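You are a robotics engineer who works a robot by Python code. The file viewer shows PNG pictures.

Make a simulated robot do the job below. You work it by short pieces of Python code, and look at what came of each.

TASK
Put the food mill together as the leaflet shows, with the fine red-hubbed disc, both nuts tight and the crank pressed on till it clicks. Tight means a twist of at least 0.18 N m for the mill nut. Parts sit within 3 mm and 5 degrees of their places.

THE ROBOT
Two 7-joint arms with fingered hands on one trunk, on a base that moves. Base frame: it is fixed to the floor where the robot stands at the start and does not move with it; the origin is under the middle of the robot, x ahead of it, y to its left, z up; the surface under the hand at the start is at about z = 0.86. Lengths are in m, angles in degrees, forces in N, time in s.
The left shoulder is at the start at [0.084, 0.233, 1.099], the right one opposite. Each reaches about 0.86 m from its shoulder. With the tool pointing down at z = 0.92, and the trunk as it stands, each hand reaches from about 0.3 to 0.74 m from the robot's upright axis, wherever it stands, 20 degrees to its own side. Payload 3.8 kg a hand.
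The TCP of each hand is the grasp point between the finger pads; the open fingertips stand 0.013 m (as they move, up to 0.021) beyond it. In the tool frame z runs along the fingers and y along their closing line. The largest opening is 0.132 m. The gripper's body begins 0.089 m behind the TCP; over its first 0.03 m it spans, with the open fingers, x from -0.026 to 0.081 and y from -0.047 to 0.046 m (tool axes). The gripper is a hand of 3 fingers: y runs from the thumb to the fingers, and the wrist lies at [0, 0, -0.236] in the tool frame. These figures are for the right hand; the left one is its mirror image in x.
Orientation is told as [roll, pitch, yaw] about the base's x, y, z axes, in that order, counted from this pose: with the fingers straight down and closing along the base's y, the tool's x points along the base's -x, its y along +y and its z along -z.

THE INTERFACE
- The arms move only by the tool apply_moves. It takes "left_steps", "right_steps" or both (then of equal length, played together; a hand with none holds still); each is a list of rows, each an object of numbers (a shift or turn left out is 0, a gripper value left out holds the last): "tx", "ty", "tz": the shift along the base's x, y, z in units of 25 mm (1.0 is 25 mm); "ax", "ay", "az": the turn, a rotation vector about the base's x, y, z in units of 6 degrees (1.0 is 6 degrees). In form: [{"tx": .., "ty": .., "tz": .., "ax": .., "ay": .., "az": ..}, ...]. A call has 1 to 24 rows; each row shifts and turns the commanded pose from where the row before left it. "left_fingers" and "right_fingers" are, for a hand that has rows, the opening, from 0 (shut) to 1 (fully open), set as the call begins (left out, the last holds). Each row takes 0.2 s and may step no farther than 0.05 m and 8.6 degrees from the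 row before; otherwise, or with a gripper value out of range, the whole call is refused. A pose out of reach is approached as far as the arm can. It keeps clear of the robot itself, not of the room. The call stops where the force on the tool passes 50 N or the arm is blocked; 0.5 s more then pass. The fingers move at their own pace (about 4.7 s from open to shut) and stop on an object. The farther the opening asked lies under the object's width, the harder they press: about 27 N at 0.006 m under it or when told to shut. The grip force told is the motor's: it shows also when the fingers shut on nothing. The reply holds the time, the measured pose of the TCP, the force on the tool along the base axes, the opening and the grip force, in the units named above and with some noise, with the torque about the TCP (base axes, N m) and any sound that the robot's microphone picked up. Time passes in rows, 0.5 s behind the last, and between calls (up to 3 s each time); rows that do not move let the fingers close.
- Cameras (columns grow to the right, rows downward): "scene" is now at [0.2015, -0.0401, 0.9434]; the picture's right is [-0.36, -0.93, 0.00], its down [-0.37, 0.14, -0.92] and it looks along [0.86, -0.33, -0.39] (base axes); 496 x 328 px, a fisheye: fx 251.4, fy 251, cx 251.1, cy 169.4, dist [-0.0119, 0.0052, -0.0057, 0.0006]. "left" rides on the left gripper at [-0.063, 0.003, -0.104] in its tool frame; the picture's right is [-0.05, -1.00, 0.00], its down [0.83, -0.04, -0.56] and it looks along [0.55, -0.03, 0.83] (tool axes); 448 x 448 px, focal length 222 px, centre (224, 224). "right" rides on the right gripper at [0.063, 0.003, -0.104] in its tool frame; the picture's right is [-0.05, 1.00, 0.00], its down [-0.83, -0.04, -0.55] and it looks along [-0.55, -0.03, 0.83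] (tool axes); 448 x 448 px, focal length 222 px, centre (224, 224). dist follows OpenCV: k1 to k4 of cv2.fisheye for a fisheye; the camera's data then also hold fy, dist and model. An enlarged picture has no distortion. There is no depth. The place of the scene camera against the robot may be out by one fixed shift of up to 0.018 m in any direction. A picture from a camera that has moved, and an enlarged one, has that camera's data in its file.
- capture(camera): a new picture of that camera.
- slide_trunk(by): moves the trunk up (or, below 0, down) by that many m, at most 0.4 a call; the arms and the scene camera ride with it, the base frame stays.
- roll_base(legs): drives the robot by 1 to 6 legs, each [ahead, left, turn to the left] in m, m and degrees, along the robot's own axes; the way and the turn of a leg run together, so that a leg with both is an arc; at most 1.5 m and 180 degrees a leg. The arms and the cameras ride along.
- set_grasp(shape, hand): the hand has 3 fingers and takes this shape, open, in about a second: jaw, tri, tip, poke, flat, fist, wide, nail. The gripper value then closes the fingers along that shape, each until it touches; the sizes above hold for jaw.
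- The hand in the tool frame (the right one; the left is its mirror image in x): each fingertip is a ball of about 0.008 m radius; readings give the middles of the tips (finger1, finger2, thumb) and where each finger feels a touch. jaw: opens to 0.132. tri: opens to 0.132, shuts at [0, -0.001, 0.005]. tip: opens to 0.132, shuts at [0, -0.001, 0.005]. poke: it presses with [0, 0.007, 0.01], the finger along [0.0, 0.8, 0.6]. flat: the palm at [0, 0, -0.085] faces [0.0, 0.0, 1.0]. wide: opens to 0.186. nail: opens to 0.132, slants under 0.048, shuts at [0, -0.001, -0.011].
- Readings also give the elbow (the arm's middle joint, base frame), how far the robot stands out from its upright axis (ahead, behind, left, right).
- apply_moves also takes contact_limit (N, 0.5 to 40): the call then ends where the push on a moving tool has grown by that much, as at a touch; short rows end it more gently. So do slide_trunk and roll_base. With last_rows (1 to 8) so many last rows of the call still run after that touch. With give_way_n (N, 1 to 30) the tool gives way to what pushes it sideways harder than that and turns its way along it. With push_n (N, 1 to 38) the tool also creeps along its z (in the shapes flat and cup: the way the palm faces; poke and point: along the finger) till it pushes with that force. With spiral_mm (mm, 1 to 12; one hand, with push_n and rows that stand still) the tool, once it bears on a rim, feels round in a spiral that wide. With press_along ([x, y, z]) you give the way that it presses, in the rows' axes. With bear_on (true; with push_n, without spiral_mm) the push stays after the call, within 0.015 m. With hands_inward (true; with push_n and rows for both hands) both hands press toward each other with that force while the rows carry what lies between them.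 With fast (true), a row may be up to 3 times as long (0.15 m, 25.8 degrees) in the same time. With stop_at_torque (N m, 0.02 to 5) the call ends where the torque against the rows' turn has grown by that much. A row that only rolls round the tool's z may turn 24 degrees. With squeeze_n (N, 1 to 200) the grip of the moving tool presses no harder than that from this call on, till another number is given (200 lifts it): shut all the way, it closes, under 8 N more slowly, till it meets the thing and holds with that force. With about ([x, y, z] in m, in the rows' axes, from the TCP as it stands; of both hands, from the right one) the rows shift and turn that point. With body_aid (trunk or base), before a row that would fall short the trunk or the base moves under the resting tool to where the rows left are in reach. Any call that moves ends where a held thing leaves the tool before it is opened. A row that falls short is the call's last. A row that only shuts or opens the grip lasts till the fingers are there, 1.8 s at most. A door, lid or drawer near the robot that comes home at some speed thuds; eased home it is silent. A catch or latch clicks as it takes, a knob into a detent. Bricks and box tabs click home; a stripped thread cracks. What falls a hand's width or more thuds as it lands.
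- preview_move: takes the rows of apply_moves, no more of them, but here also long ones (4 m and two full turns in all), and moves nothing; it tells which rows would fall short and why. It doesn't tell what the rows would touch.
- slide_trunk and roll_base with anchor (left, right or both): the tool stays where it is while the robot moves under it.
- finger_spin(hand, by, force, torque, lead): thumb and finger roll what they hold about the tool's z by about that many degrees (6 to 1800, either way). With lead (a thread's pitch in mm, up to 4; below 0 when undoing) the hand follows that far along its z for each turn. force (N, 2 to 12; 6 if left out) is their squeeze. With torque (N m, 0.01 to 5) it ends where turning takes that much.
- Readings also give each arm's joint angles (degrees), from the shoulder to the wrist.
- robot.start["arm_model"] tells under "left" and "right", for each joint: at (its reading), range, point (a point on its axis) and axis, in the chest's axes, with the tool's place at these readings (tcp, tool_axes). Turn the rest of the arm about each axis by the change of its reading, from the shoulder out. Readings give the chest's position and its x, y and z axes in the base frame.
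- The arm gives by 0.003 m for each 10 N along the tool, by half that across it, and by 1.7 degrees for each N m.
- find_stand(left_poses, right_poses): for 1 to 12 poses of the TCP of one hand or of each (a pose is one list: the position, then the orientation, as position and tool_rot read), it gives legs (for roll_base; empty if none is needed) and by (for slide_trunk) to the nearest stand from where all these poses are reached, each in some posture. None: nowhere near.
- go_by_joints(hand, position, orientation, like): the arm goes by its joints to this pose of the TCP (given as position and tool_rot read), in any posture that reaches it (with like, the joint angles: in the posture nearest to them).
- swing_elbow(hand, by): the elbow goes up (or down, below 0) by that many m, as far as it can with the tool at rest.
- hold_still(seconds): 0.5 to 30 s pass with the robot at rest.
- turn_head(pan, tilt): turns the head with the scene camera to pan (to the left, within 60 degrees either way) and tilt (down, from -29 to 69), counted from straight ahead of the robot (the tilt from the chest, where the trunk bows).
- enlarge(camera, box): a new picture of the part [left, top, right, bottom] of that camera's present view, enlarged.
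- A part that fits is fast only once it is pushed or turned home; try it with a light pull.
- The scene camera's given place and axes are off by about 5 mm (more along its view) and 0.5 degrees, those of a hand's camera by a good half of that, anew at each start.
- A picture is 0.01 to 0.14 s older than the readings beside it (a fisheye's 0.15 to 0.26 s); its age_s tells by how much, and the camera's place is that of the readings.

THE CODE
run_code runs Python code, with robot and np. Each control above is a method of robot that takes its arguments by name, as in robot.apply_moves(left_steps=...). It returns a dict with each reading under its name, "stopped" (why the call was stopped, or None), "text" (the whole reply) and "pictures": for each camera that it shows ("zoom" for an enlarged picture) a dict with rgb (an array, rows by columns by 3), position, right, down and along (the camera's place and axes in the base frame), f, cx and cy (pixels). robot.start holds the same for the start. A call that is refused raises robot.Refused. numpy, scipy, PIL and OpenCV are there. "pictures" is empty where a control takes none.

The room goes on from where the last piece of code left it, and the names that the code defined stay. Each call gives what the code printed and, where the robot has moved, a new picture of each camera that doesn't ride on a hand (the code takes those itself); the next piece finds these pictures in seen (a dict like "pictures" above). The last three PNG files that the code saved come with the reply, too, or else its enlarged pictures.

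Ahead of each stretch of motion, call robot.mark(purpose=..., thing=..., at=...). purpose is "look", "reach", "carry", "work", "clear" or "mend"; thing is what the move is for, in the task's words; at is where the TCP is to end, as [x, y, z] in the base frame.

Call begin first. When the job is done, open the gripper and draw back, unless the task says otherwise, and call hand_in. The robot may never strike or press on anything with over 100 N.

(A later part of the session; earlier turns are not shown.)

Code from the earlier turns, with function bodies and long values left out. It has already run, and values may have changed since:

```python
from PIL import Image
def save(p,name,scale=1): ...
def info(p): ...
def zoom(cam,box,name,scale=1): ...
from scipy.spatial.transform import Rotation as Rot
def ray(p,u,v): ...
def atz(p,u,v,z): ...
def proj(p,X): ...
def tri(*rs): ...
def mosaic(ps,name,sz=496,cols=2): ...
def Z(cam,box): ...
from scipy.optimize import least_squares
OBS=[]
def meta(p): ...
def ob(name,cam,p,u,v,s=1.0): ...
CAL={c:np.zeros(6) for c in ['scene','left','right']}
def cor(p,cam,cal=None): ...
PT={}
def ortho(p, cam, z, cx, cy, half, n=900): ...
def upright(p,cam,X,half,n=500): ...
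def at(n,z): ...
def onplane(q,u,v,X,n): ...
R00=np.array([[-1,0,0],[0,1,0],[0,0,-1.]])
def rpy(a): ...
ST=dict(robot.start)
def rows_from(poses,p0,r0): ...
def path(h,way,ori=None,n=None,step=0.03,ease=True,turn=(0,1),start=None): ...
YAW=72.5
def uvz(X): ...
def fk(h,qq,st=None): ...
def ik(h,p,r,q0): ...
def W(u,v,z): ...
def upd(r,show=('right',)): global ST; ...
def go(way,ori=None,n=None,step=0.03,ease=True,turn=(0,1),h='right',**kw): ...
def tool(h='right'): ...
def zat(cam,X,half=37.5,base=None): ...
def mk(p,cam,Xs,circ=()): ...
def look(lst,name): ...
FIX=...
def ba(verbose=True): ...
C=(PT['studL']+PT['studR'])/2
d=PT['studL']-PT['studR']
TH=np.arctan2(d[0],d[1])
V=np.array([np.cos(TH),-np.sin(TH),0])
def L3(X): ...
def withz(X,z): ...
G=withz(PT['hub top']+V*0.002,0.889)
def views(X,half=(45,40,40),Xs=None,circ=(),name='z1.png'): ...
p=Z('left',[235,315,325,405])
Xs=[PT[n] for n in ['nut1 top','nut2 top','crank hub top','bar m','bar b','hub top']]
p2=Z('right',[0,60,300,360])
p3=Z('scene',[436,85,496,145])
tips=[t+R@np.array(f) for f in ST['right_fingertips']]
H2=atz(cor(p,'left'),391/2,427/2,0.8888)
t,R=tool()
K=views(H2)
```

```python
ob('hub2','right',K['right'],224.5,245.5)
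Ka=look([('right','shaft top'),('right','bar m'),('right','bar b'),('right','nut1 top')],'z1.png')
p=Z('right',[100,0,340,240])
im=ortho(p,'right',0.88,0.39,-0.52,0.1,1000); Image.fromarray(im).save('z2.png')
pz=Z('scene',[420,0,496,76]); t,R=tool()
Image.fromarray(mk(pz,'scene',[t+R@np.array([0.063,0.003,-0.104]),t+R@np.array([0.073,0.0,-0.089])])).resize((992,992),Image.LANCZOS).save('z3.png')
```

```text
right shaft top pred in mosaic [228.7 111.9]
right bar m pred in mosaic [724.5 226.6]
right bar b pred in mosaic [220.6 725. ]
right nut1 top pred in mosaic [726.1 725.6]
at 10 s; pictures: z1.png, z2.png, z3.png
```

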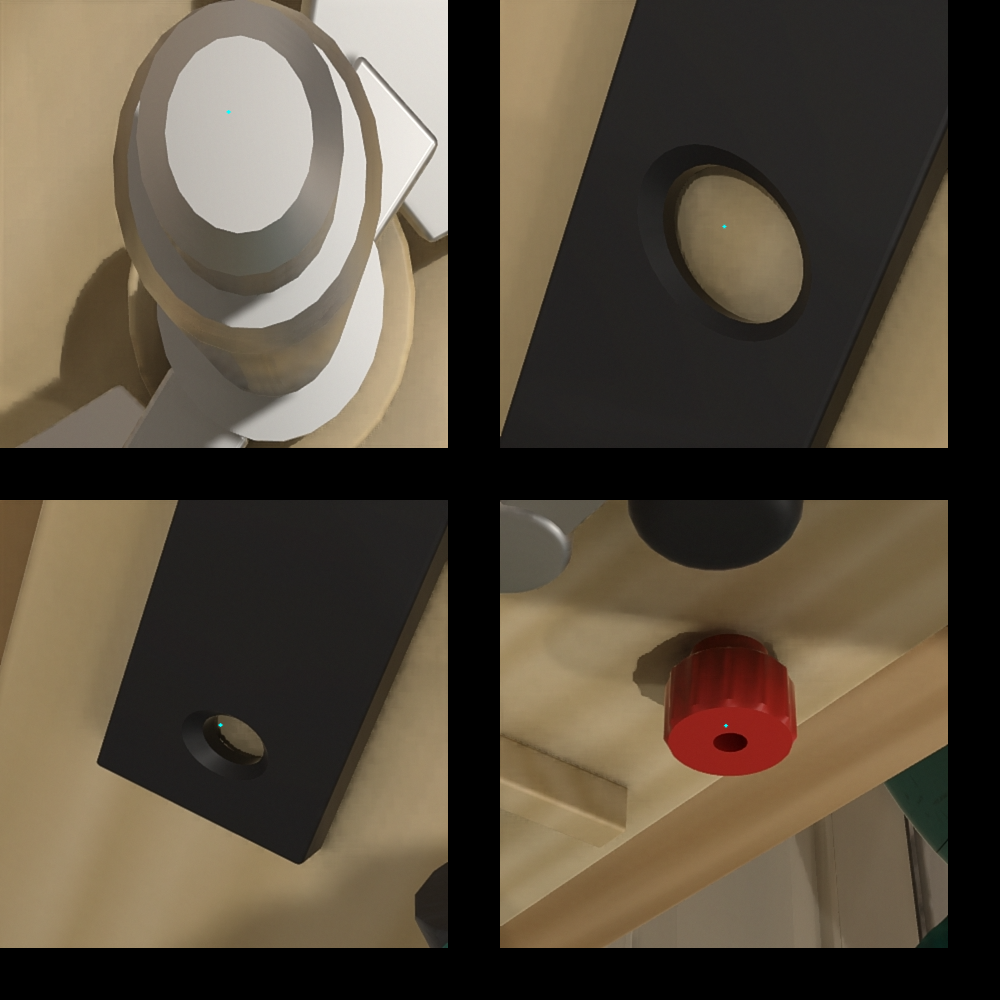

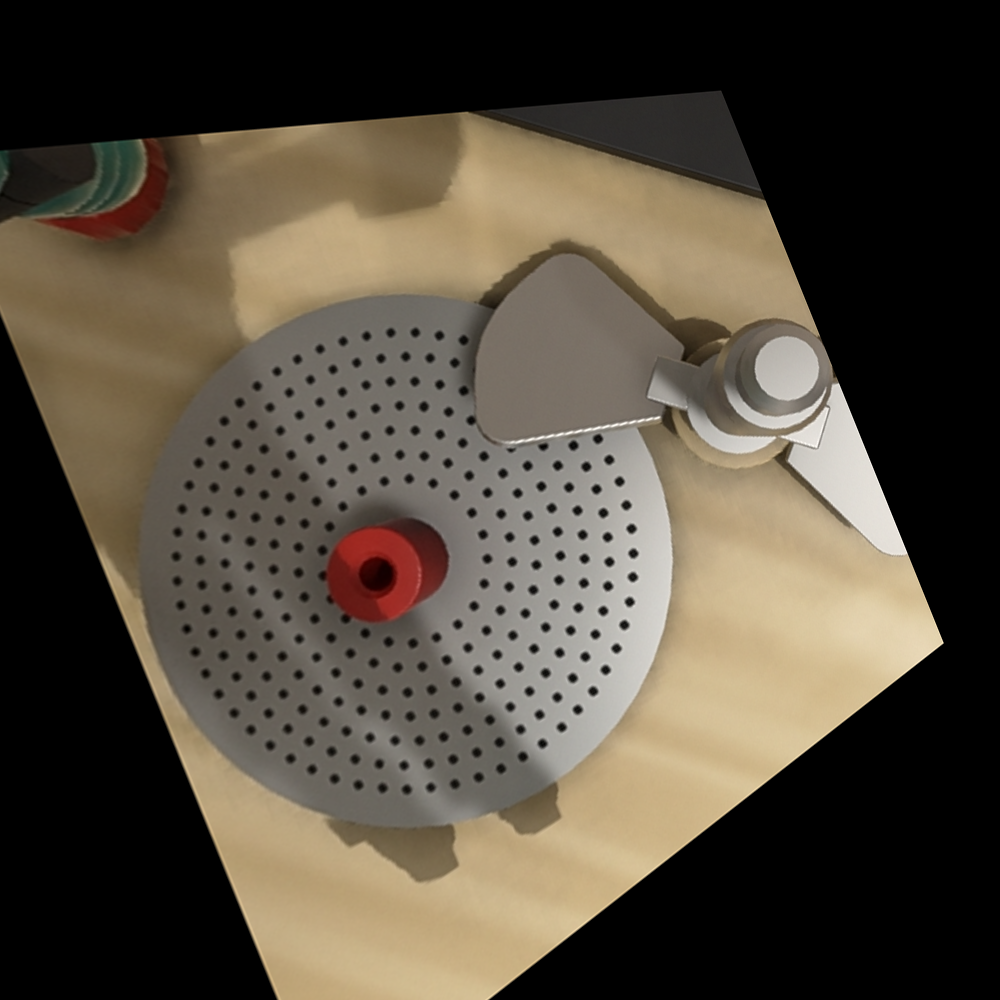

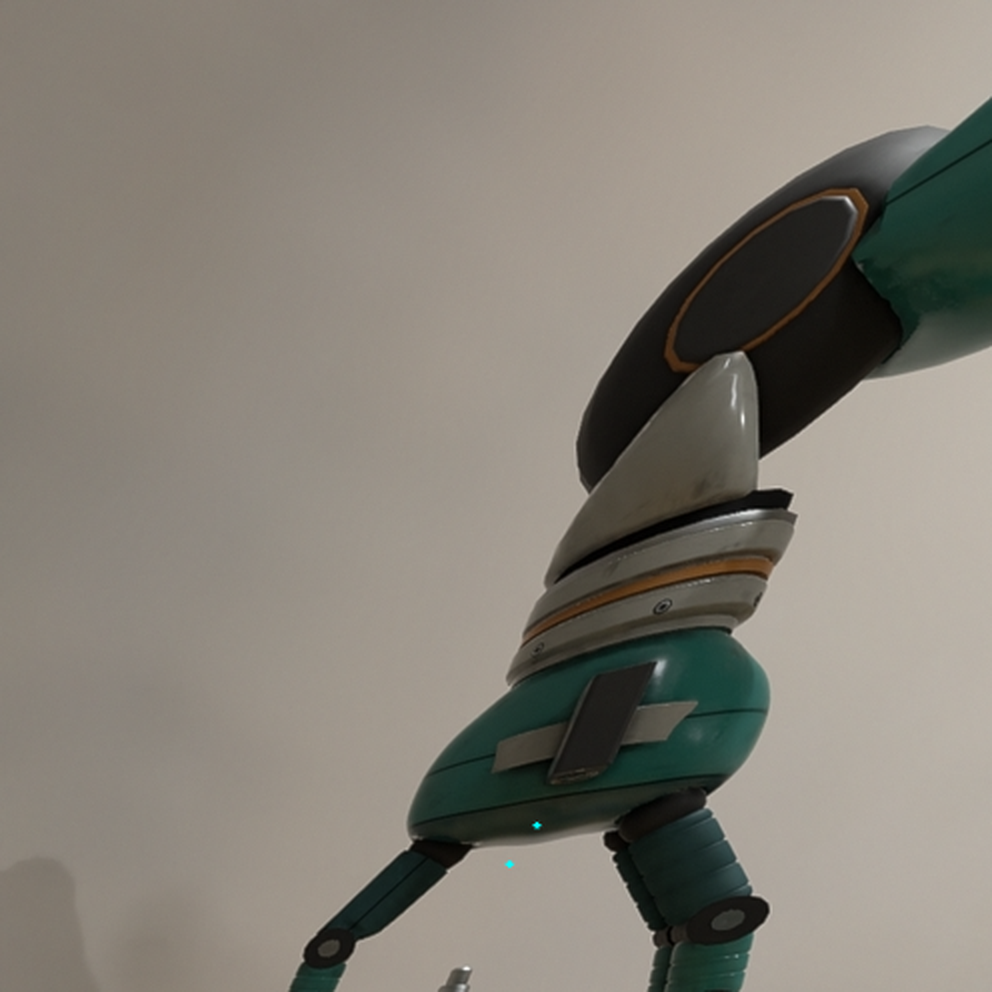

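```python
ob('shaft top','right',Ka[0],239.5,136,2); ob('bar m','right',Ka[1],724-500,244,3); ob('bar b','right',Ka[2],225,245,2); ob('nut1 top','right',Ka[3],230.5,242.5)
def ba(verbose=True):
    names=sorted({o[0] for o in OBS if sum(1 for q in OBS if q[0]==o[0])>1})
    obs=[o for o in OBS if o[0] in names]; cams=['scene','left','right']
    X0=[tri(*[ray(cor(o[2],o[1]),o[3],o[4]) for o in obs if o[0]==n])[0] for n in names]
    al=[(o[1],o[2],o[3],o[4],o[5]) for o in obs]+[(f[0],f[1],f[2],f[3],1) for f in FIX]
    key=lambda c,p:(c,)+tuple(np.round(p['position'],4))
    shots=list(dict.fromkeys(key(a[0],a[1]) for a in al))
    si=np.array([shots.index(key(a[0],a[1])) for a in al]); ci=np.array([cams.index(a[0]) for a in al]); pi=np.array([names.index(o[0]) for o in obs])
    Rc=np.array([np.array([a[1]['right'],a[1]['down'],a[1]['along']]).T for a in al]); O=np.array([a[1]['position'] for a in al])
    D=np.array([[(a[2]-a[1]['cx'])/a[1]['f'],(a[3]-a[1]['cy'])/a[1]['f'],1] for a in al]); D/=np.linalg.norm(D,axis=1)[:,None]
    sa=np.array([0.7*a[4]/a[1]['f'] for a in al]); s0=np.r_[np.full(len(obs),0.00015),np.full(len(FIX),0.0008)]; FX=np.array([f[4] for f in FIX])
    sig=np.array([[.01,.01,.012]+[np.radians(.5)]*3]+[[.003,.003,.004]+[np.radians(.3)]*3]*2); ss=np.array([.0005]*3+[np.radians(.15)]*3)
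    ns=len(shots)
    def err(x):
        c=x[:18].reshape(3,6)[ci]+x[18:18+6*ns].reshape(ns,6)[si]; X=np.vstack([x[18+6*ns:].reshape(-1,3)[pi],FX])
        o=O+np.einsum('nij,nj->ni',Rc,c[:,:3]); d=np.einsum('nij,nj->ni',Rc,Rot.from_rotvec(c[:,3:]).apply(D))
        return np.cross(X-o,d),np.linalg.norm(X-o,axis=1)
    def res(x):
        e,l=err(x); return np.r_[(e/np.hypot(l*sa,s0)[:,None]).ravel(),(x[:18]/sig.ravel()),(x[18:18+6*ns].reshape(ns,6)/ss).ravel()]
    s=least_squares(res,np.concatenate([CAL[c] for c in cams]+[np.zeros(6*ns)]+X0),x_scale=0.001,loss='soft_l1',f_scale=2,max_nfev=40)
    sd=np.sqrt(np.diag(np.linalg.inv(s.jac.T@s.jac))); e=np.linalg.norm(err(s.x)[0],axis=1)[:len(obs)]
    for i,c in enumerate(cams):
        CAL[c]=s.x[6*i:6*i+6].copy(); print(c,(CAL[c][:3]*1000).round(1),np.degrees(CAL[c][3:]).round(2),'sd',(sd[6*i:6*i+3]*1000).round(1))
    sh=s.x[18:18+6*ns].reshape(ns,6); print('shot rms',(sh[:,:3].std()*1000).round(2),np.degrees(sh[:,3:].std()).round(2))
    for i,n in enumerate(names):
        k=18+6*ns+3*i; PT[n]=s.x[k:k+3].copy()
        if verbose is True or n in verbose: print(n,PT[n],'sd',(sd[k:k+3]*1000).round(1),'err',(e[pi==i]*1000).round(1))
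KEY=['hub2','studL','studR','nut1 top','nut2 top','sleeve top','shaft top','bar m','bar b','crank hub top']
ba(KEY)
t,R=tool(); H2=atz(cor(K['right'],'right'),224.5,245.5,PT['hub2'][2]); print('hub by this view',H2)
G=withz((H2+PT['hub2'])/2-R[:,1]*0.002,0.8865)
# hold height while the thumb passes over the blade, then sink
go([withz(G,0.912)],[0,0,115],n=15,right_fingers=0.18)
go([G],[0,0,115],n=8,ease=False,contact_limit=2.5)
K=views(PT['hub2'],half=(55,37.5,35))
```

```text
scene [-8.4  3.4  3.6] [ 0.32 -0.16  0.45] sd [1.2 1.6 1.4]
left [ 2.4  2.  -3.4] [-0.01 -0.28  0.  ] sd [1.  1.4 1.7]
right [-2.2  0.6 -3.6] [ 0.09 -0.15 -0.09] sd [0.7 0.7 1.4]
shot rms 0.16 0.06
bar b [ 0.5099 -0.4292  0.8757] sd [0.7 0.9 1.3] err [0.3 0.4 0.1]
bar m [ 0.4807 -0.5273  0.8755] sd [0.7 0.8 1.4] err [0.5 0.1 0.1 0.1]
crank hub top [ 0.3649 -0.3674  0.8876] sd [0.6 0.9 1.2] err [2.4 0.7 0.3 0. ]
hub2 [ 0.3777 -0.5003  0.8908] sd [0.7 1.2 2.7] err [0. 0.]
nut1 top [ 0.3069 -0.3297  0.8886] sd [0.5 0.7 1.1] err [0.2 0.1 0.1 0.  0.1 0.1]
nut2 top [ 0.456  -0.4405  0.8886] sd [0.6 0.9 1.4] err [0.1 0.1]
shaft top [ 0.4093 -0.5672  0.964 ] sd [0.7 0.9 1.6] err [0.5 0.4 0. ]
sleeve top [ 0.3483 -0.2551  0.9145] sd [0.6 0.8 1.2] err [0.1 0.2 0.1]
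studL [0.4652 0.0173 0.9808] sd [0.8 0.9 1.7] err [0.  0.1 0.1]
studR [ 0.4012 -0.1773  0.9808] sd [0.6 0.7 1.3] err [0.1 0.2 0.1 0.1]
hub by this view [ 0.3771 -0.4996  0.8908]
t: 14.7
right_position: [0.38, -0.4986, 0.911]
right_tool_rot: [-0.3, -0.1, 114.9]
right_force: [-0.5, -0.1, -0.6]
right_wrist_torque: [0.03, 0.03, -0.02]
right_gripper_width: 0.0245
right_finger_force: 0.1
right_shape: tri
right_fingertips: [[0.0114, 0.0202, 0.006], [-0.0124, 0.0192, 0.0053], [0.0, -0.0205, 0.004]]
right_joint angles: [89.3, 120.2, -71.8, 110.9, -71.4, 78.1, -11.7]
right_elbow: [0.0865, -0.5405, 1.1985]
right joints allow a turn about the tool's z of: [180.0, -160.0]
t: 16.7
right_position: [0.3766, -0.4996, 0.8866]
right_tool_rot: [0.2, -0.1, 114.9]
right_force: [-0.4, -0.4, 1.2]
right_wrist_torque: [-0.05, 0.05, 0.03]
right_gripper_width: 0.0245
right_finger_force: 0.0
right_shape: tri
right_fingertips: [[0.0114, 0.0202, 0.006], [-0.0124, 0.0192, 0.0053], [0.0, -0.0205, 0.004]]
right_touch: [[0.0108, 0.0187, 0.0135], [-0.0115, 0.0189, 0.014], [0.0, -0.0227, 0.014]]
right_joint angles: [87.1, 119.3, -73.6, 111.8, -73.3, 74.2, -11.0]
right_elbow: [0.092, -0.5427, 1.1974]
right joints allow a turn about the tool's z of: [180.0, -160.0]
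right [[224.4, 227.2]]
left [[729.2, 226.3]]
scene [[211.9, 778.0]]
at 17 s; pictures: scene, z1.png
```

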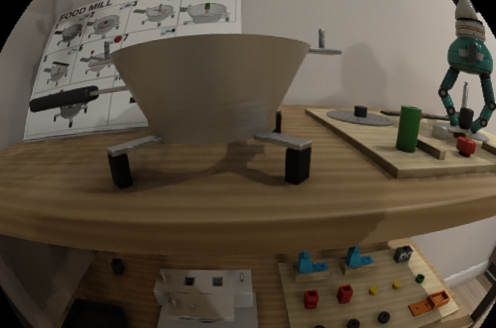

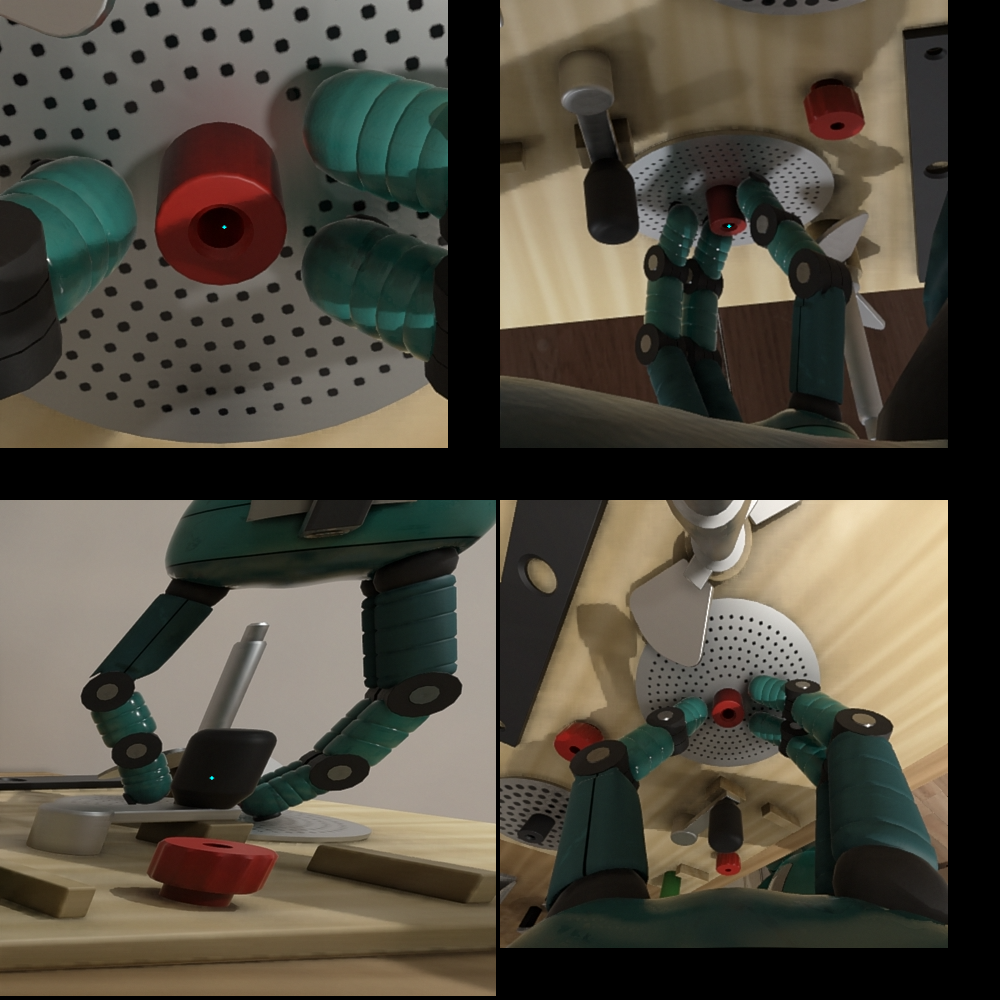

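```python
t,R=tool(); d=-R[:,1]*0.0015+np.array([0,0,0.0006])
upd(robot.apply_moves(right_steps=[dict(tx=d[0]/.025,ty=d[1]/.025,tz=d[2]/.025),{},{}],right_fingers=0,squeeze_n=5))
K=views(PT['hub2'],half=(55,37.5,35))
```

```text
t: 17.8
right_position: [0.3799, -0.4996, 0.8879]
right_tool_rot: [0.2, -0.1, 114.9]
right_force: [-1.0, 0.0, 0.3]
right_mean force: [0.0, 0.13, 0.78]
right_wrist_torque: [-0.04, -0.01, 0.03]
right_gripper_width: 0.0104
right_finger_force: 3.3
right_shape: tri
right_fingertips: [[0.012, 0.0111, 0.0047], [-0.0115, 0.0123, 0.0048], [0.0004, -0.0154, 0.0039]]
right_touch: [[0.007, 0.0059, 0.0054], [-0.0073, 0.0057, 0.0047], [0.0005, -0.0087, 0.0039]]
right_joint angles: [87.1, 119.1, -73.4, 111.6, -73.3, 74.4, -10.9]
right_elbow: [0.0951, -0.5396, 1.1962]
right joints allow a turn about the tool's z of: [180.0, -160.0]
right [[224.3, 227.1]]
left [[729.4, 226.4]]
scene [[211.9, 778.0]]
at 18 s; pictures: scene, z1.png
```

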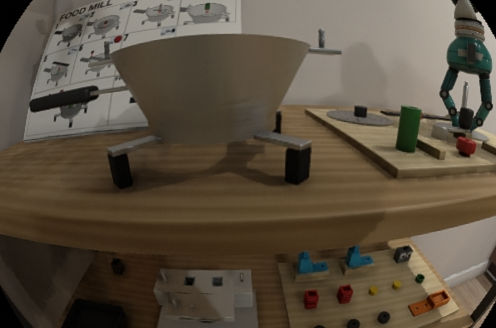

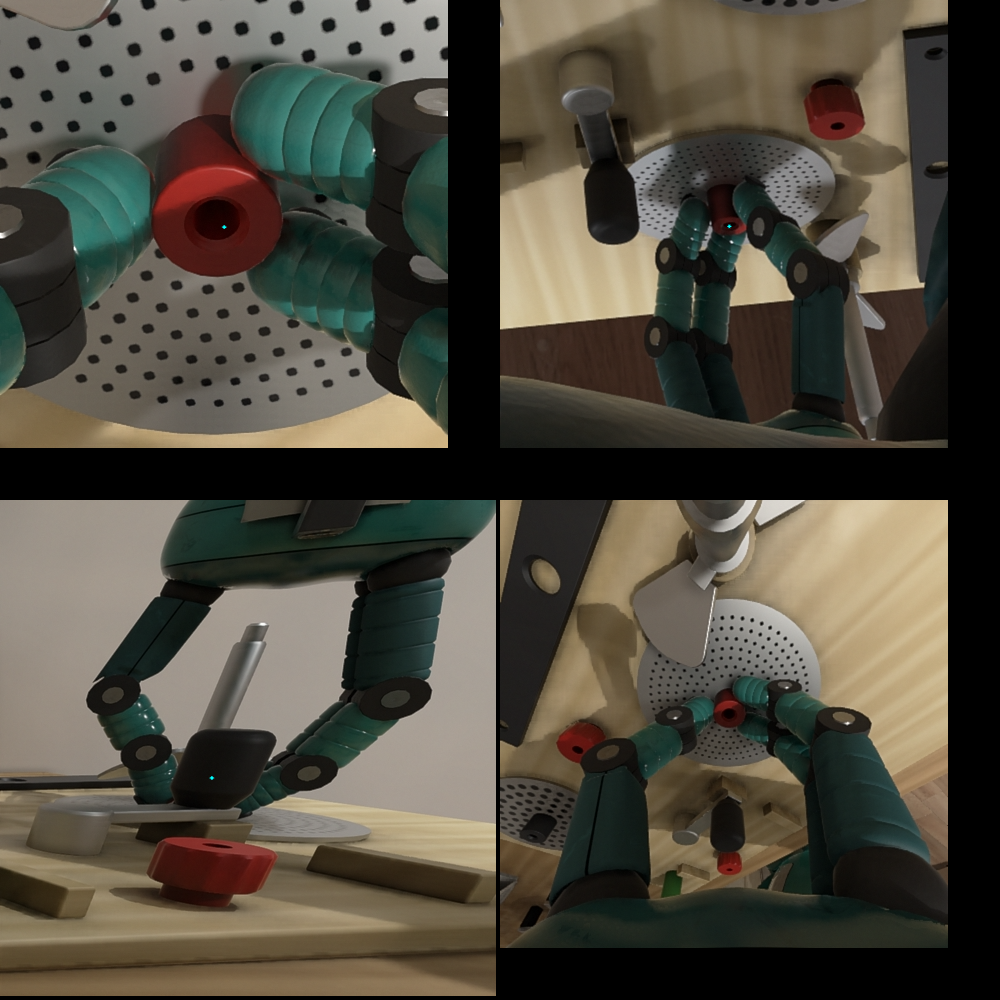

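```python
C=(PT['studL']+PT['studR'])/2; YAW=72.0
robot.mark(purpose='carry',thing='fine red-hubbed disc',at=L3(withz(C,0.91)))
go([[0.366,-0.501,0.892],[0.340,-0.503,0.895],[0.338,-0.497,0.96]],[0,0,105],n=9,turn=(0.4,1))
t,R=tool(); K=views(t+R@np.array([0,0.001,-0.001]),half=(110,37.5,35))
```

```text
t: 20.0
right_position: [0.3361, -0.4959, 0.9608]
right_tool_rot: [0.1, 0.1, 105.0]
right_force: [-0.7, -0.6, -0.8]
right_wrist_torque: [0.02, 0.02, -0.02]
right_gripper_width: 0.0093
right_finger_force: 4.6
right_shape: tri
right_fingertips: [[0.012, 0.0111, 0.0047], [-0.0115, 0.0123, 0.0048], [-0.0001, -0.0139, 0.0043]]
right_touch: [[0.0065, 0.007, 0.0039], [-0.0069, 0.0073, 0.0048], [-0.0002, -0.007, 0.0035]]
right_joint angles: [92.6, 128.7, -68.5, 116.0, -67.3, 84.2, -3.1]
right_elbow: [0.0414, -0.528, 1.2162]
right joints allow a turn about the tool's z of: [180.0, -170.0]
right [[224.6, 224.6]]
left [[727.1, 229.9]]
scene [[364.8, 755.6]]
at 20 s; pictures: scene, z1.png
```

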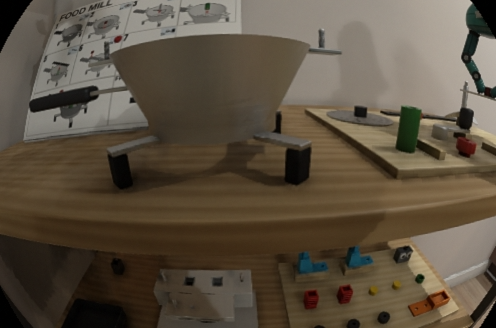

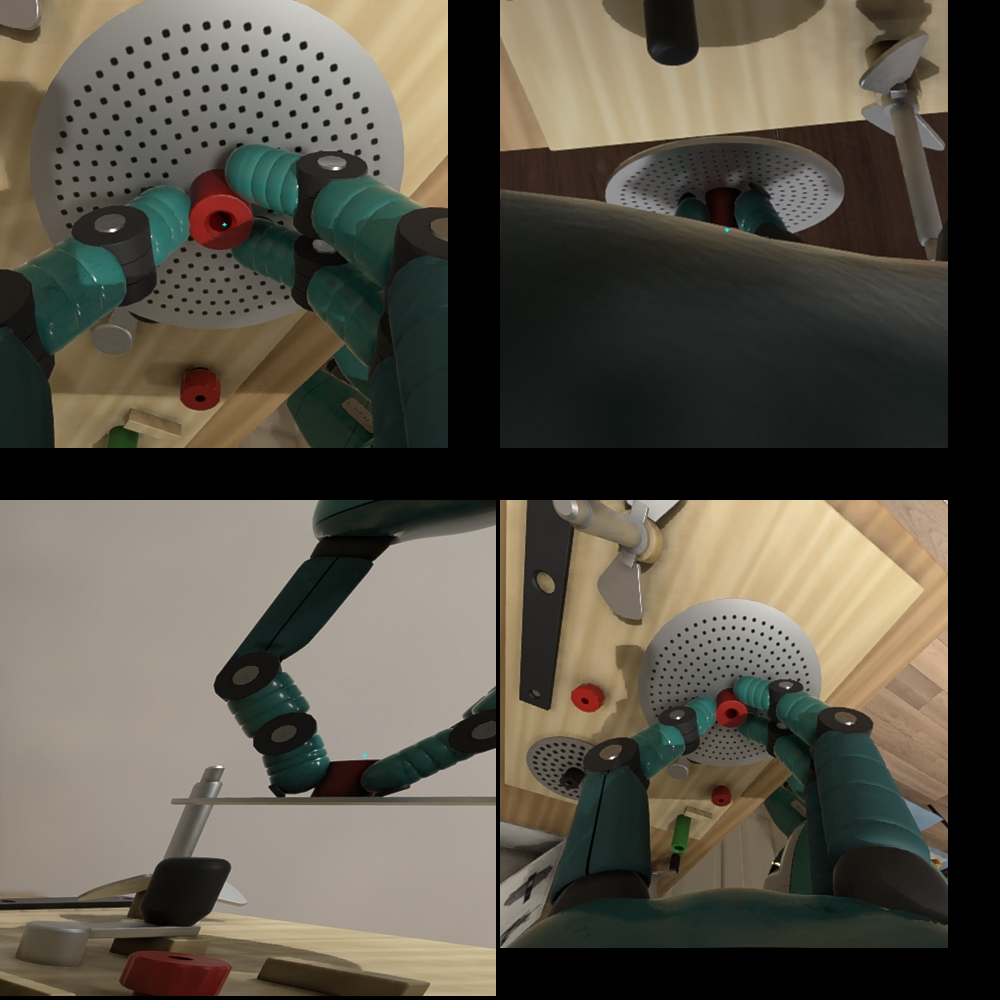

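```python
way=[[0.355,-0.40,1.022],withz(C,1.025),withz(C,0.965)]
tx=robot.preview_move(right_steps=path('right',way,[0,0,YAW],n=18,turn=(0,0.8)))['text']; print(tx)
if tx.startswith('every'):
    go(way,[0,0,YAW],n=18,turn=(0,0.8))
    t,R=tool(); K=views(t+R@np.array([0,0.001,-0.001]),half=(150,60,60),Xs=[t,PT['studL'],PT['studR']],circ=[(withz(C,0.961),0.088)])
    Ka=look([('right','studL'),('right','studR'),('left','studL'),('scene','studR')],'z2.png')
    print(ST['chest position'])
```

```text
every row is in reach
right fingertips at the last pose, as now bent (base frame): [[0.42, -0.089, 0.959], [0.427, -0.066, 0.959], [0.448, -0.085, 0.96]]
t: 24.1
right_position: [0.4333, -0.0807, 0.964]
right_tool_rot: [-0.1, -0.3, 72.2]
right_force: [-0.7, -0.9, -1.8]
right_wrist_torque: [-0.03, 0.03, -0.04]
right_gripper_width: 0.0093
right_finger_force: 5.1
right_shape: tri
right_fingertips: [[0.012, 0.0111, 0.0047], [-0.0115, 0.0123, 0.0048], [-0.0001, -0.0139, 0.0043]]
right_touch: [[0.0063, 0.0064, 0.0051], [-0.0076, 0.0063, 0.0053], [0.0001, -0.0071, 0.0051]]
right_joint angles: [115.8, 56.2, -65.0, 112.3, -76.9, 97.7, 101.5]
right_elbow: [0.3729, -0.3685, 1.1537]
right joints allow a turn about the tool's z of: [70.0, -270.0]
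right [[222.2, 223.2], [230.6, 413.5], [201.3, -249.2]]
left [[729.2, 225.5], [667.5, 77.9], [770.9, 385.1]]
scene [[275.3, 735.2], [-132.4, 662.5], [651.2, 662.8]]
right studL pred in mosaic [229.5 226.6]
right studR pred in mosaic [ 725.8 -614.2]
left studL pred in mosaic [226.2 726.1]
scene studR pred in mosaic [724.6 735.9]
[0.0375, -0.0002, 1.0868]
at 24 s; pictures: scene, z1.png, z2.png
```

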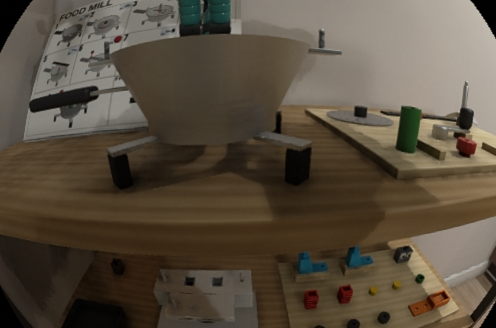

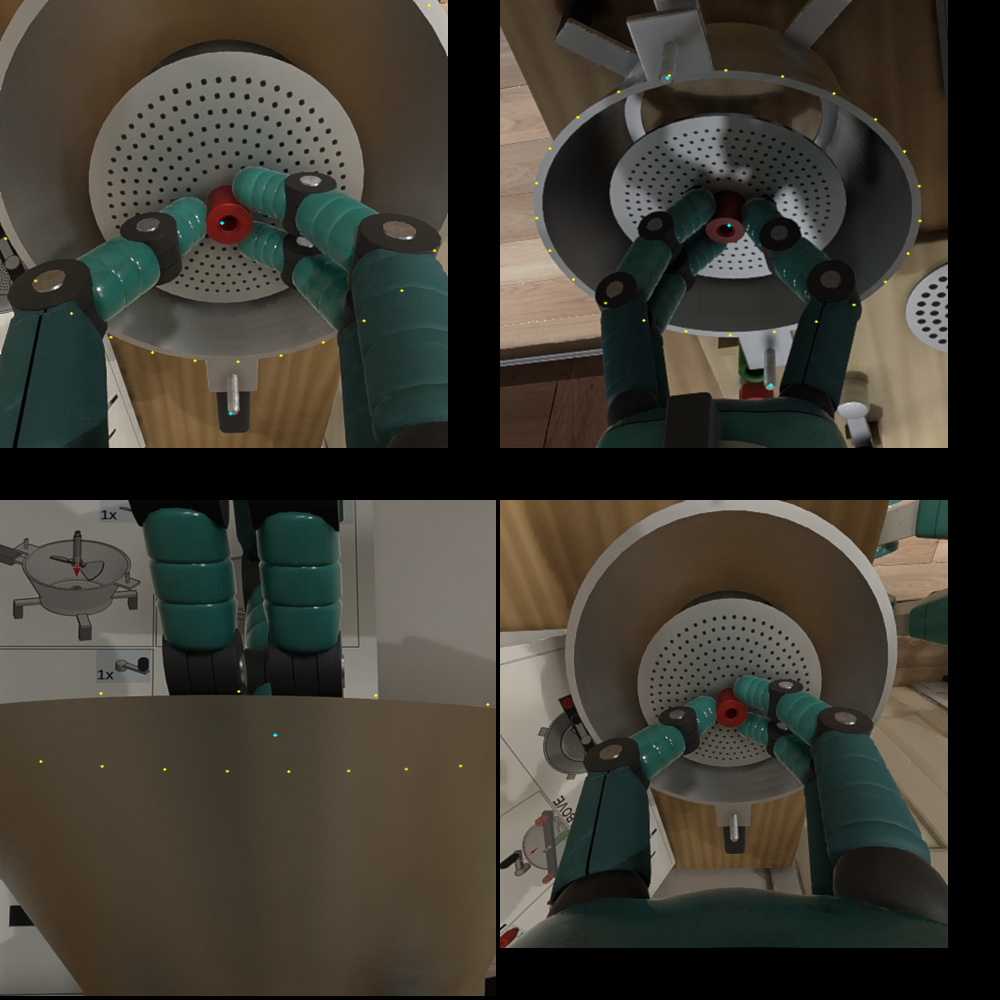

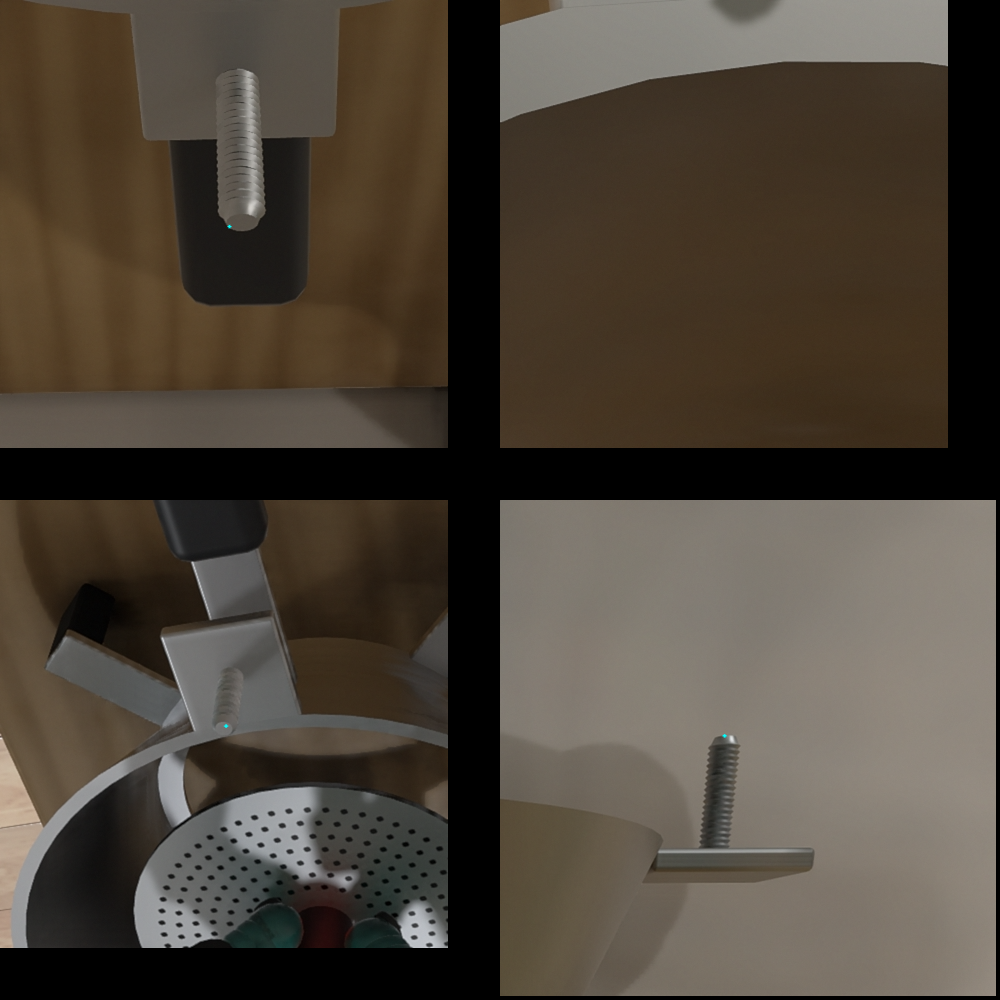

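```python
ob('studL','right',Ka[0],242,222); ob('studL','left',Ka[2],224.5,227.5); ob('studR','scene',Ka[3],226,236)
ob('hub held','right',K['right'],229.5,224); ob('hub held','left',K['left'],225.5,229.5)
ba(['studL','studR','hub held'])
C=(PT['studL']+PT['studR'])/2; t,R=tool(); off=PT['hub held']-t; print('hub in tool',R.T@off,C)
G=withz(C-off,0.918)
go([G],[0,0,YAW],n=4)
go([withz(G,0.906)],[0,0,YAW],n=8,ease=False,contact_limit=2.5)
t,R=tool(); K=views(t,half=(150,60,60),Xs=[withz(C,t[2]),PT['studL'],PT['studR']],circ=[(withz(C,t[2]-0.015),0.055)])
```

```text
scene [-8.3  3.6  3.5] [ 0.31 -0.19  0.41] sd [1.2 1.4 1.2]
left [ 2.1  2.  -3. ] [-0.02 -0.28 -0.06] sd [0.9 1.2 1.5]
right [-2.7  0.8 -3.4] [ 0.1  -0.09 -0.09] sd [0.6 0.6 1.3]
shot rms 0.17 0.06
hub held [ 0.4315 -0.0802  0.9654] sd [0.6 0.7 1.3] err [0. 0.]
studL [0.4646 0.0173 0.9805] sd [0.6 0.8 1.3] err [0.  0.1 0.1 0.  0. ]
studR [ 0.4011 -0.1772  0.9806] sd [0.6 0.6 1.2] err [0.1 0.3 0.1 0.1 0. ]
hub in tool [ 0.0001  0.0018 -0.0014] [ 0.4328 -0.0799  0.9805]
t: 25.3
right_position: [0.4365, -0.0812, 0.9175]
right_tool_rot: [-0.1, 0.3, 72.2]
right_force: [0.0, 0.0, -0.1]
right_wrist_torque: [-0.01, 0.01, -0.02]
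right_gripper_width: 0.0093
right_finger_force: 5.1
right_shape: tri
right_fingertips: [[0.012, 0.0111, 0.0047], [-0.0115, 0.0123, 0.0048], [-0.0001, -0.0139, 0.0043]]
right_touch: [[0.0067, 0.0065, 0.0051], [-0.0066, 0.0073, 0.0049], [-0.0006, -0.0076, 0.0048]]
right_joint angles: [111.4, 55.0, -67.7, 113.8, -82.2, 94.4, 101.9]
right_elbow: [0.3742, -0.3714, 1.1292]
right joints allow a turn about the tool's z of: [70.0, -270.0]
t: 27.2
right_position: [0.4342, -0.0807, 0.9073]
right_tool_rot: [-0.1, 0.2, 71.6]
right_force: [0.0, -0.9, -0.5]
right_wrist_torque: [0.0, 0.01, 0.01]
right_gripper_width: 0.0097
right_finger_force: 5.0
right_shape: tri
right_fingertips: [[0.012, 0.0111, 0.0047], [-0.0115, 0.0123, 0.0048], [-0.0001, -0.0139, 0.0043]]
right_touch: [[0.0085, 0.0054, 0.0047], [-0.0073, 0.0071, 0.005], [-0.0003, -0.0076, 0.0037]]
right_joint angles: [110.4, 54.9, -68.2, 114.4, -83.4, 93.5, 102.9]
right_elbow: [0.3761, -0.3706, 1.1232]
right joints allow a turn about the tool's z of: [70.0, -270.0]
right [[228.4, 224.5], [243.1, 569.2], [73.1, -1936.5]]
left [[723.8, 227.6], [659.2, 167.7], [763.1, 475.0]]
scene [[269.8, 781.3], [-231.4, 441.2], [702.7, 441.5]]
at 27 s; pictures: scene, z1.png
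```

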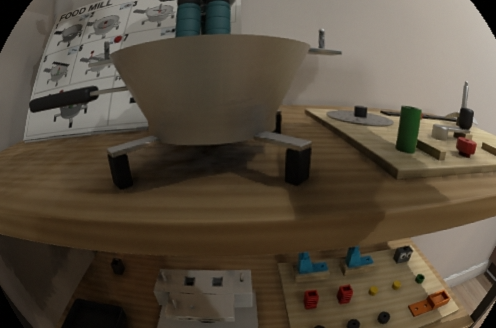

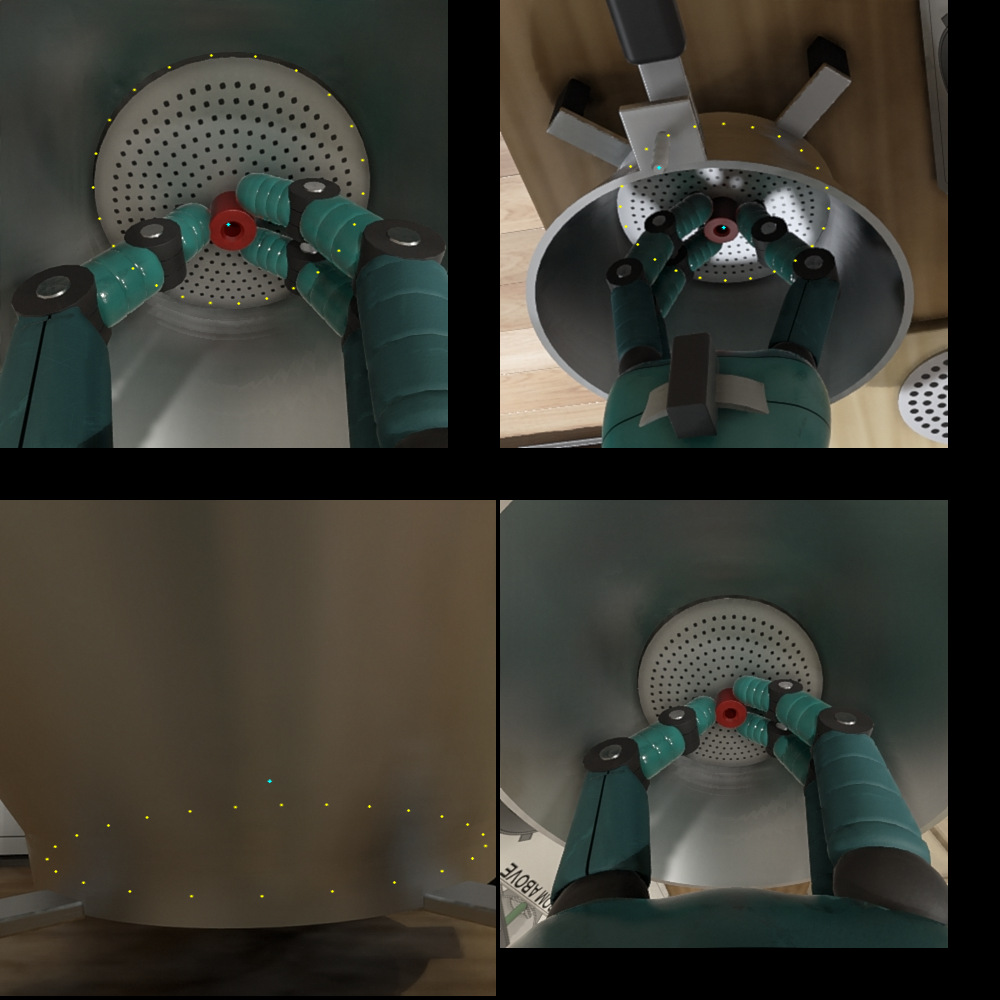

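```python
def rel(ds,**kw):
    return upd(robot.apply_moves(right_steps=[dict(tx=float(d[0])/.025,ty=float(d[1])/.025,tz=float(d[2])/.025) for d in ds],**kw))
r=rel([(0,0,-0.001)]*6,contact_limit=2.5); print(r['stopped'])
t,R=tool(); K=views(t,half=(110,60,60),Xs=[withz(C,t[2]),PT['studL'],PT['studR']],circ=[(withz(C,t[2]-0.015),0.055)])
```

```text
t: 28.1
right_position: [0.4342, -0.0807, 0.9069]
right_tool_rot: [-0.1, 0.2, 71.6]
right_force: [-1.1, -0.4, 0.3]
right_wrist_torque: [0.01, 0.01, 0.01]
right_gripper_width: 0.0098
right_finger_force: 5.2
right_shape: tri
right_fingertips: [[0.012, 0.0111, 0.0047], [-0.0115, 0.0123, 0.0048], [-0.0001, -0.0139, 0.0043]]
right_touch: [[0.0079, 0.0065, 0.0049], [-0.0065, 0.0069, 0.0045], [0.0004, -0.0072, 0.0034]]
right_joint angles: [110.3, 54.9, -68.2, 114.4, -83.4, 93.5, 102.8]
right_elbow: [0.3761, -0.3706, 1.1232]
right joints allow a turn about the tool's z of: [70.0, -270.0]
stopped in row 2 (right hand): the force on the tool changed by as much as was asked; the commanded pose now lies on the row's line, as far along as the tool got
stopped in row 2 (right hand): the force on the tool changed by as much as was asked; the commanded pose now lies on the row's line, as far along as the tool got
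right [[229.9, 224.7], [249.9, 696.4], [11.9, -2802.5]]
left [[723.9, 227.0], [659.2, 167.6], [763.2, 475.0]]
scene [[269.9, 778.6], [-232.6, 436.1], [703.7, 436.4]]
at 28 s; pictures: scene, z1.png
```

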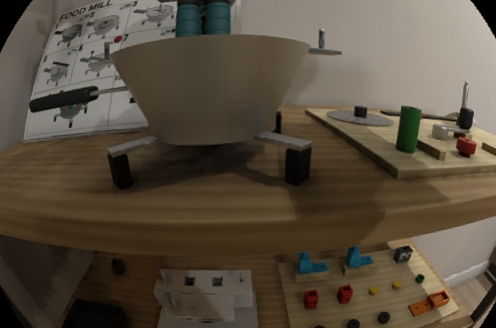

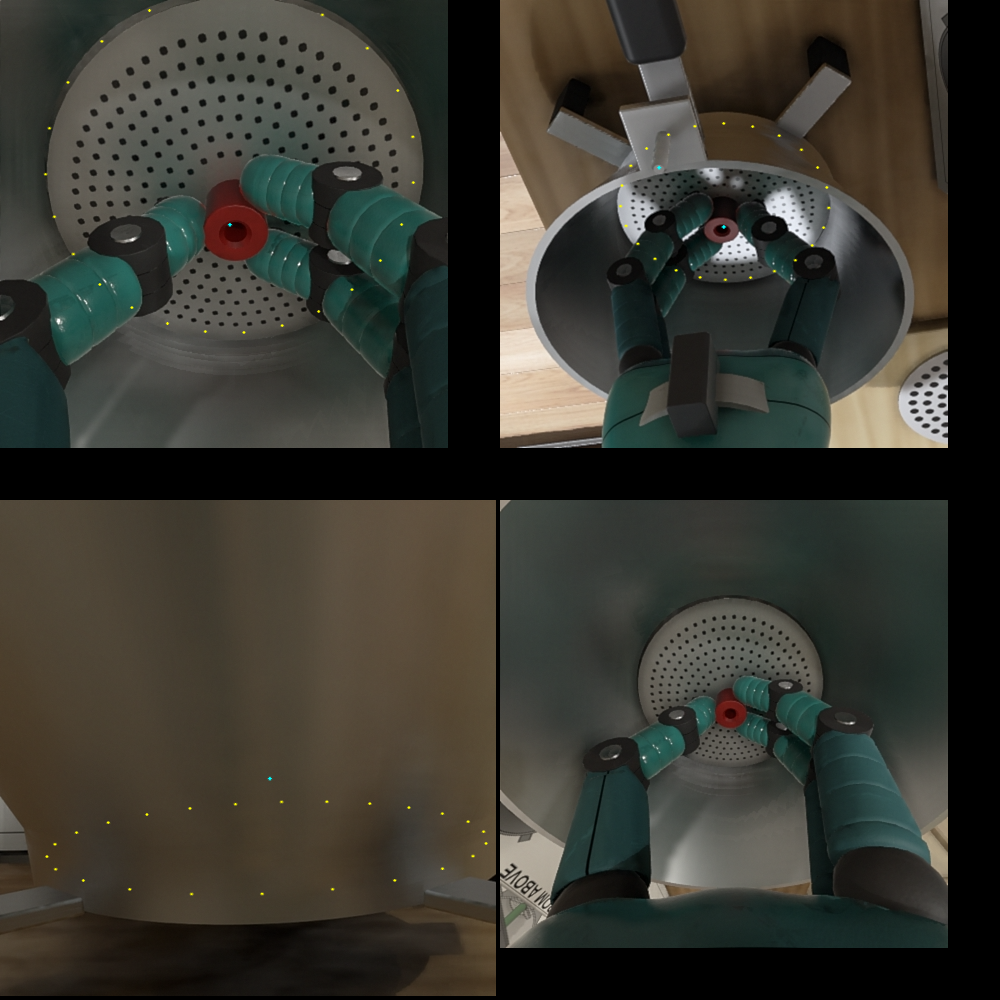

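```python
robot.mark(purpose='clear',thing='fine red-hubbed disc',at=L3(withz(C,1.02)))
rel([(0,0,0),(0,0,0.001),(0,0,0.002)],right_fingers=0.19)
PT['hub in']=withz(C,0.9085)
Ka=look([('right','hub in'),('left','hub in'),('left','studL'),('left','studR')],'z1.png')
if 'right_touch' not in ST['text']:
    S=PT['shaft top']; ty=(rpy([0,0,73.5]).as_matrix()@R00)[:,1]; G=withz(S-ty*0.0035,0.951)
    robot.mark(purpose='reach',thing='paddle with its shaft',at=L3(G))
    way=[withz(C,1.025),withz(G,1.025),withz(G,0.983)]
    go(way,[0,0,73.5],n=19)
    K=views(S,half=(60,37.5,35),name='z2.png')
```

```text
t: 29.8
right_position: [0.4339, -0.0802, 0.909]
right_tool_rot: [-0.1, 0.2, 71.6]
right_force: [-0.7, -0.6, -0.4]
right_wrist_torque: [0.0, -0.03, 0.0]
right_gripper_width: 0.026
right_finger_force: 0.1
right_shape: tri
right_fingertips: [[0.0123, 0.0202, 0.005], [-0.0116, 0.0197, 0.005], [0.0001, -0.0218, 0.0045]]
right_joint angles: [110.6, 54.9, -68.1, 114.4, -83.1, 93.8, 102.8]
right_elbow: [0.3745, -0.3726, 1.1253]
right joints allow a turn about the tool's z of: [70.0, -270.0]
right hub in pred in mosaic [224.1 228.4]
left hub in pred in mosaic [726.5 229.1]
left studL pred in mosaic [224.9 726.2]
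left studR pred in mosaic [729.9 728.1]
t: 34.0
right_position: [0.4122, -0.5654, 0.9844]
right_tool_rot: [-0.1, -0.4, 73.7]
right_force: [0.5, 0.7, 0.3]
right_wrist_torque: [0.02, 0.02, 0.03]
right_gripper_width: 0.0261
right_finger_force: 0.0
right_shape: tri
right_fingertips: [[0.0123, 0.0202, 0.005], [-0.0116, 0.0197, 0.005], [0.0001, -0.0218, 0.0045]]
right_joint angles: [91.2, 114.3, -63.6, 88.8, -71.4, 93.4, 16.8]
right_elbow: [0.1138, -0.5415, 1.1948]
right joints allow a turn about the tool's z of: [150.0, -190.0]
right [[227.7, 227.5]]
left [[727.0, 229.5]]
scene [[210.7, 786.2]]
at 34 s; pictures: scene, z1.png, z2.png
```

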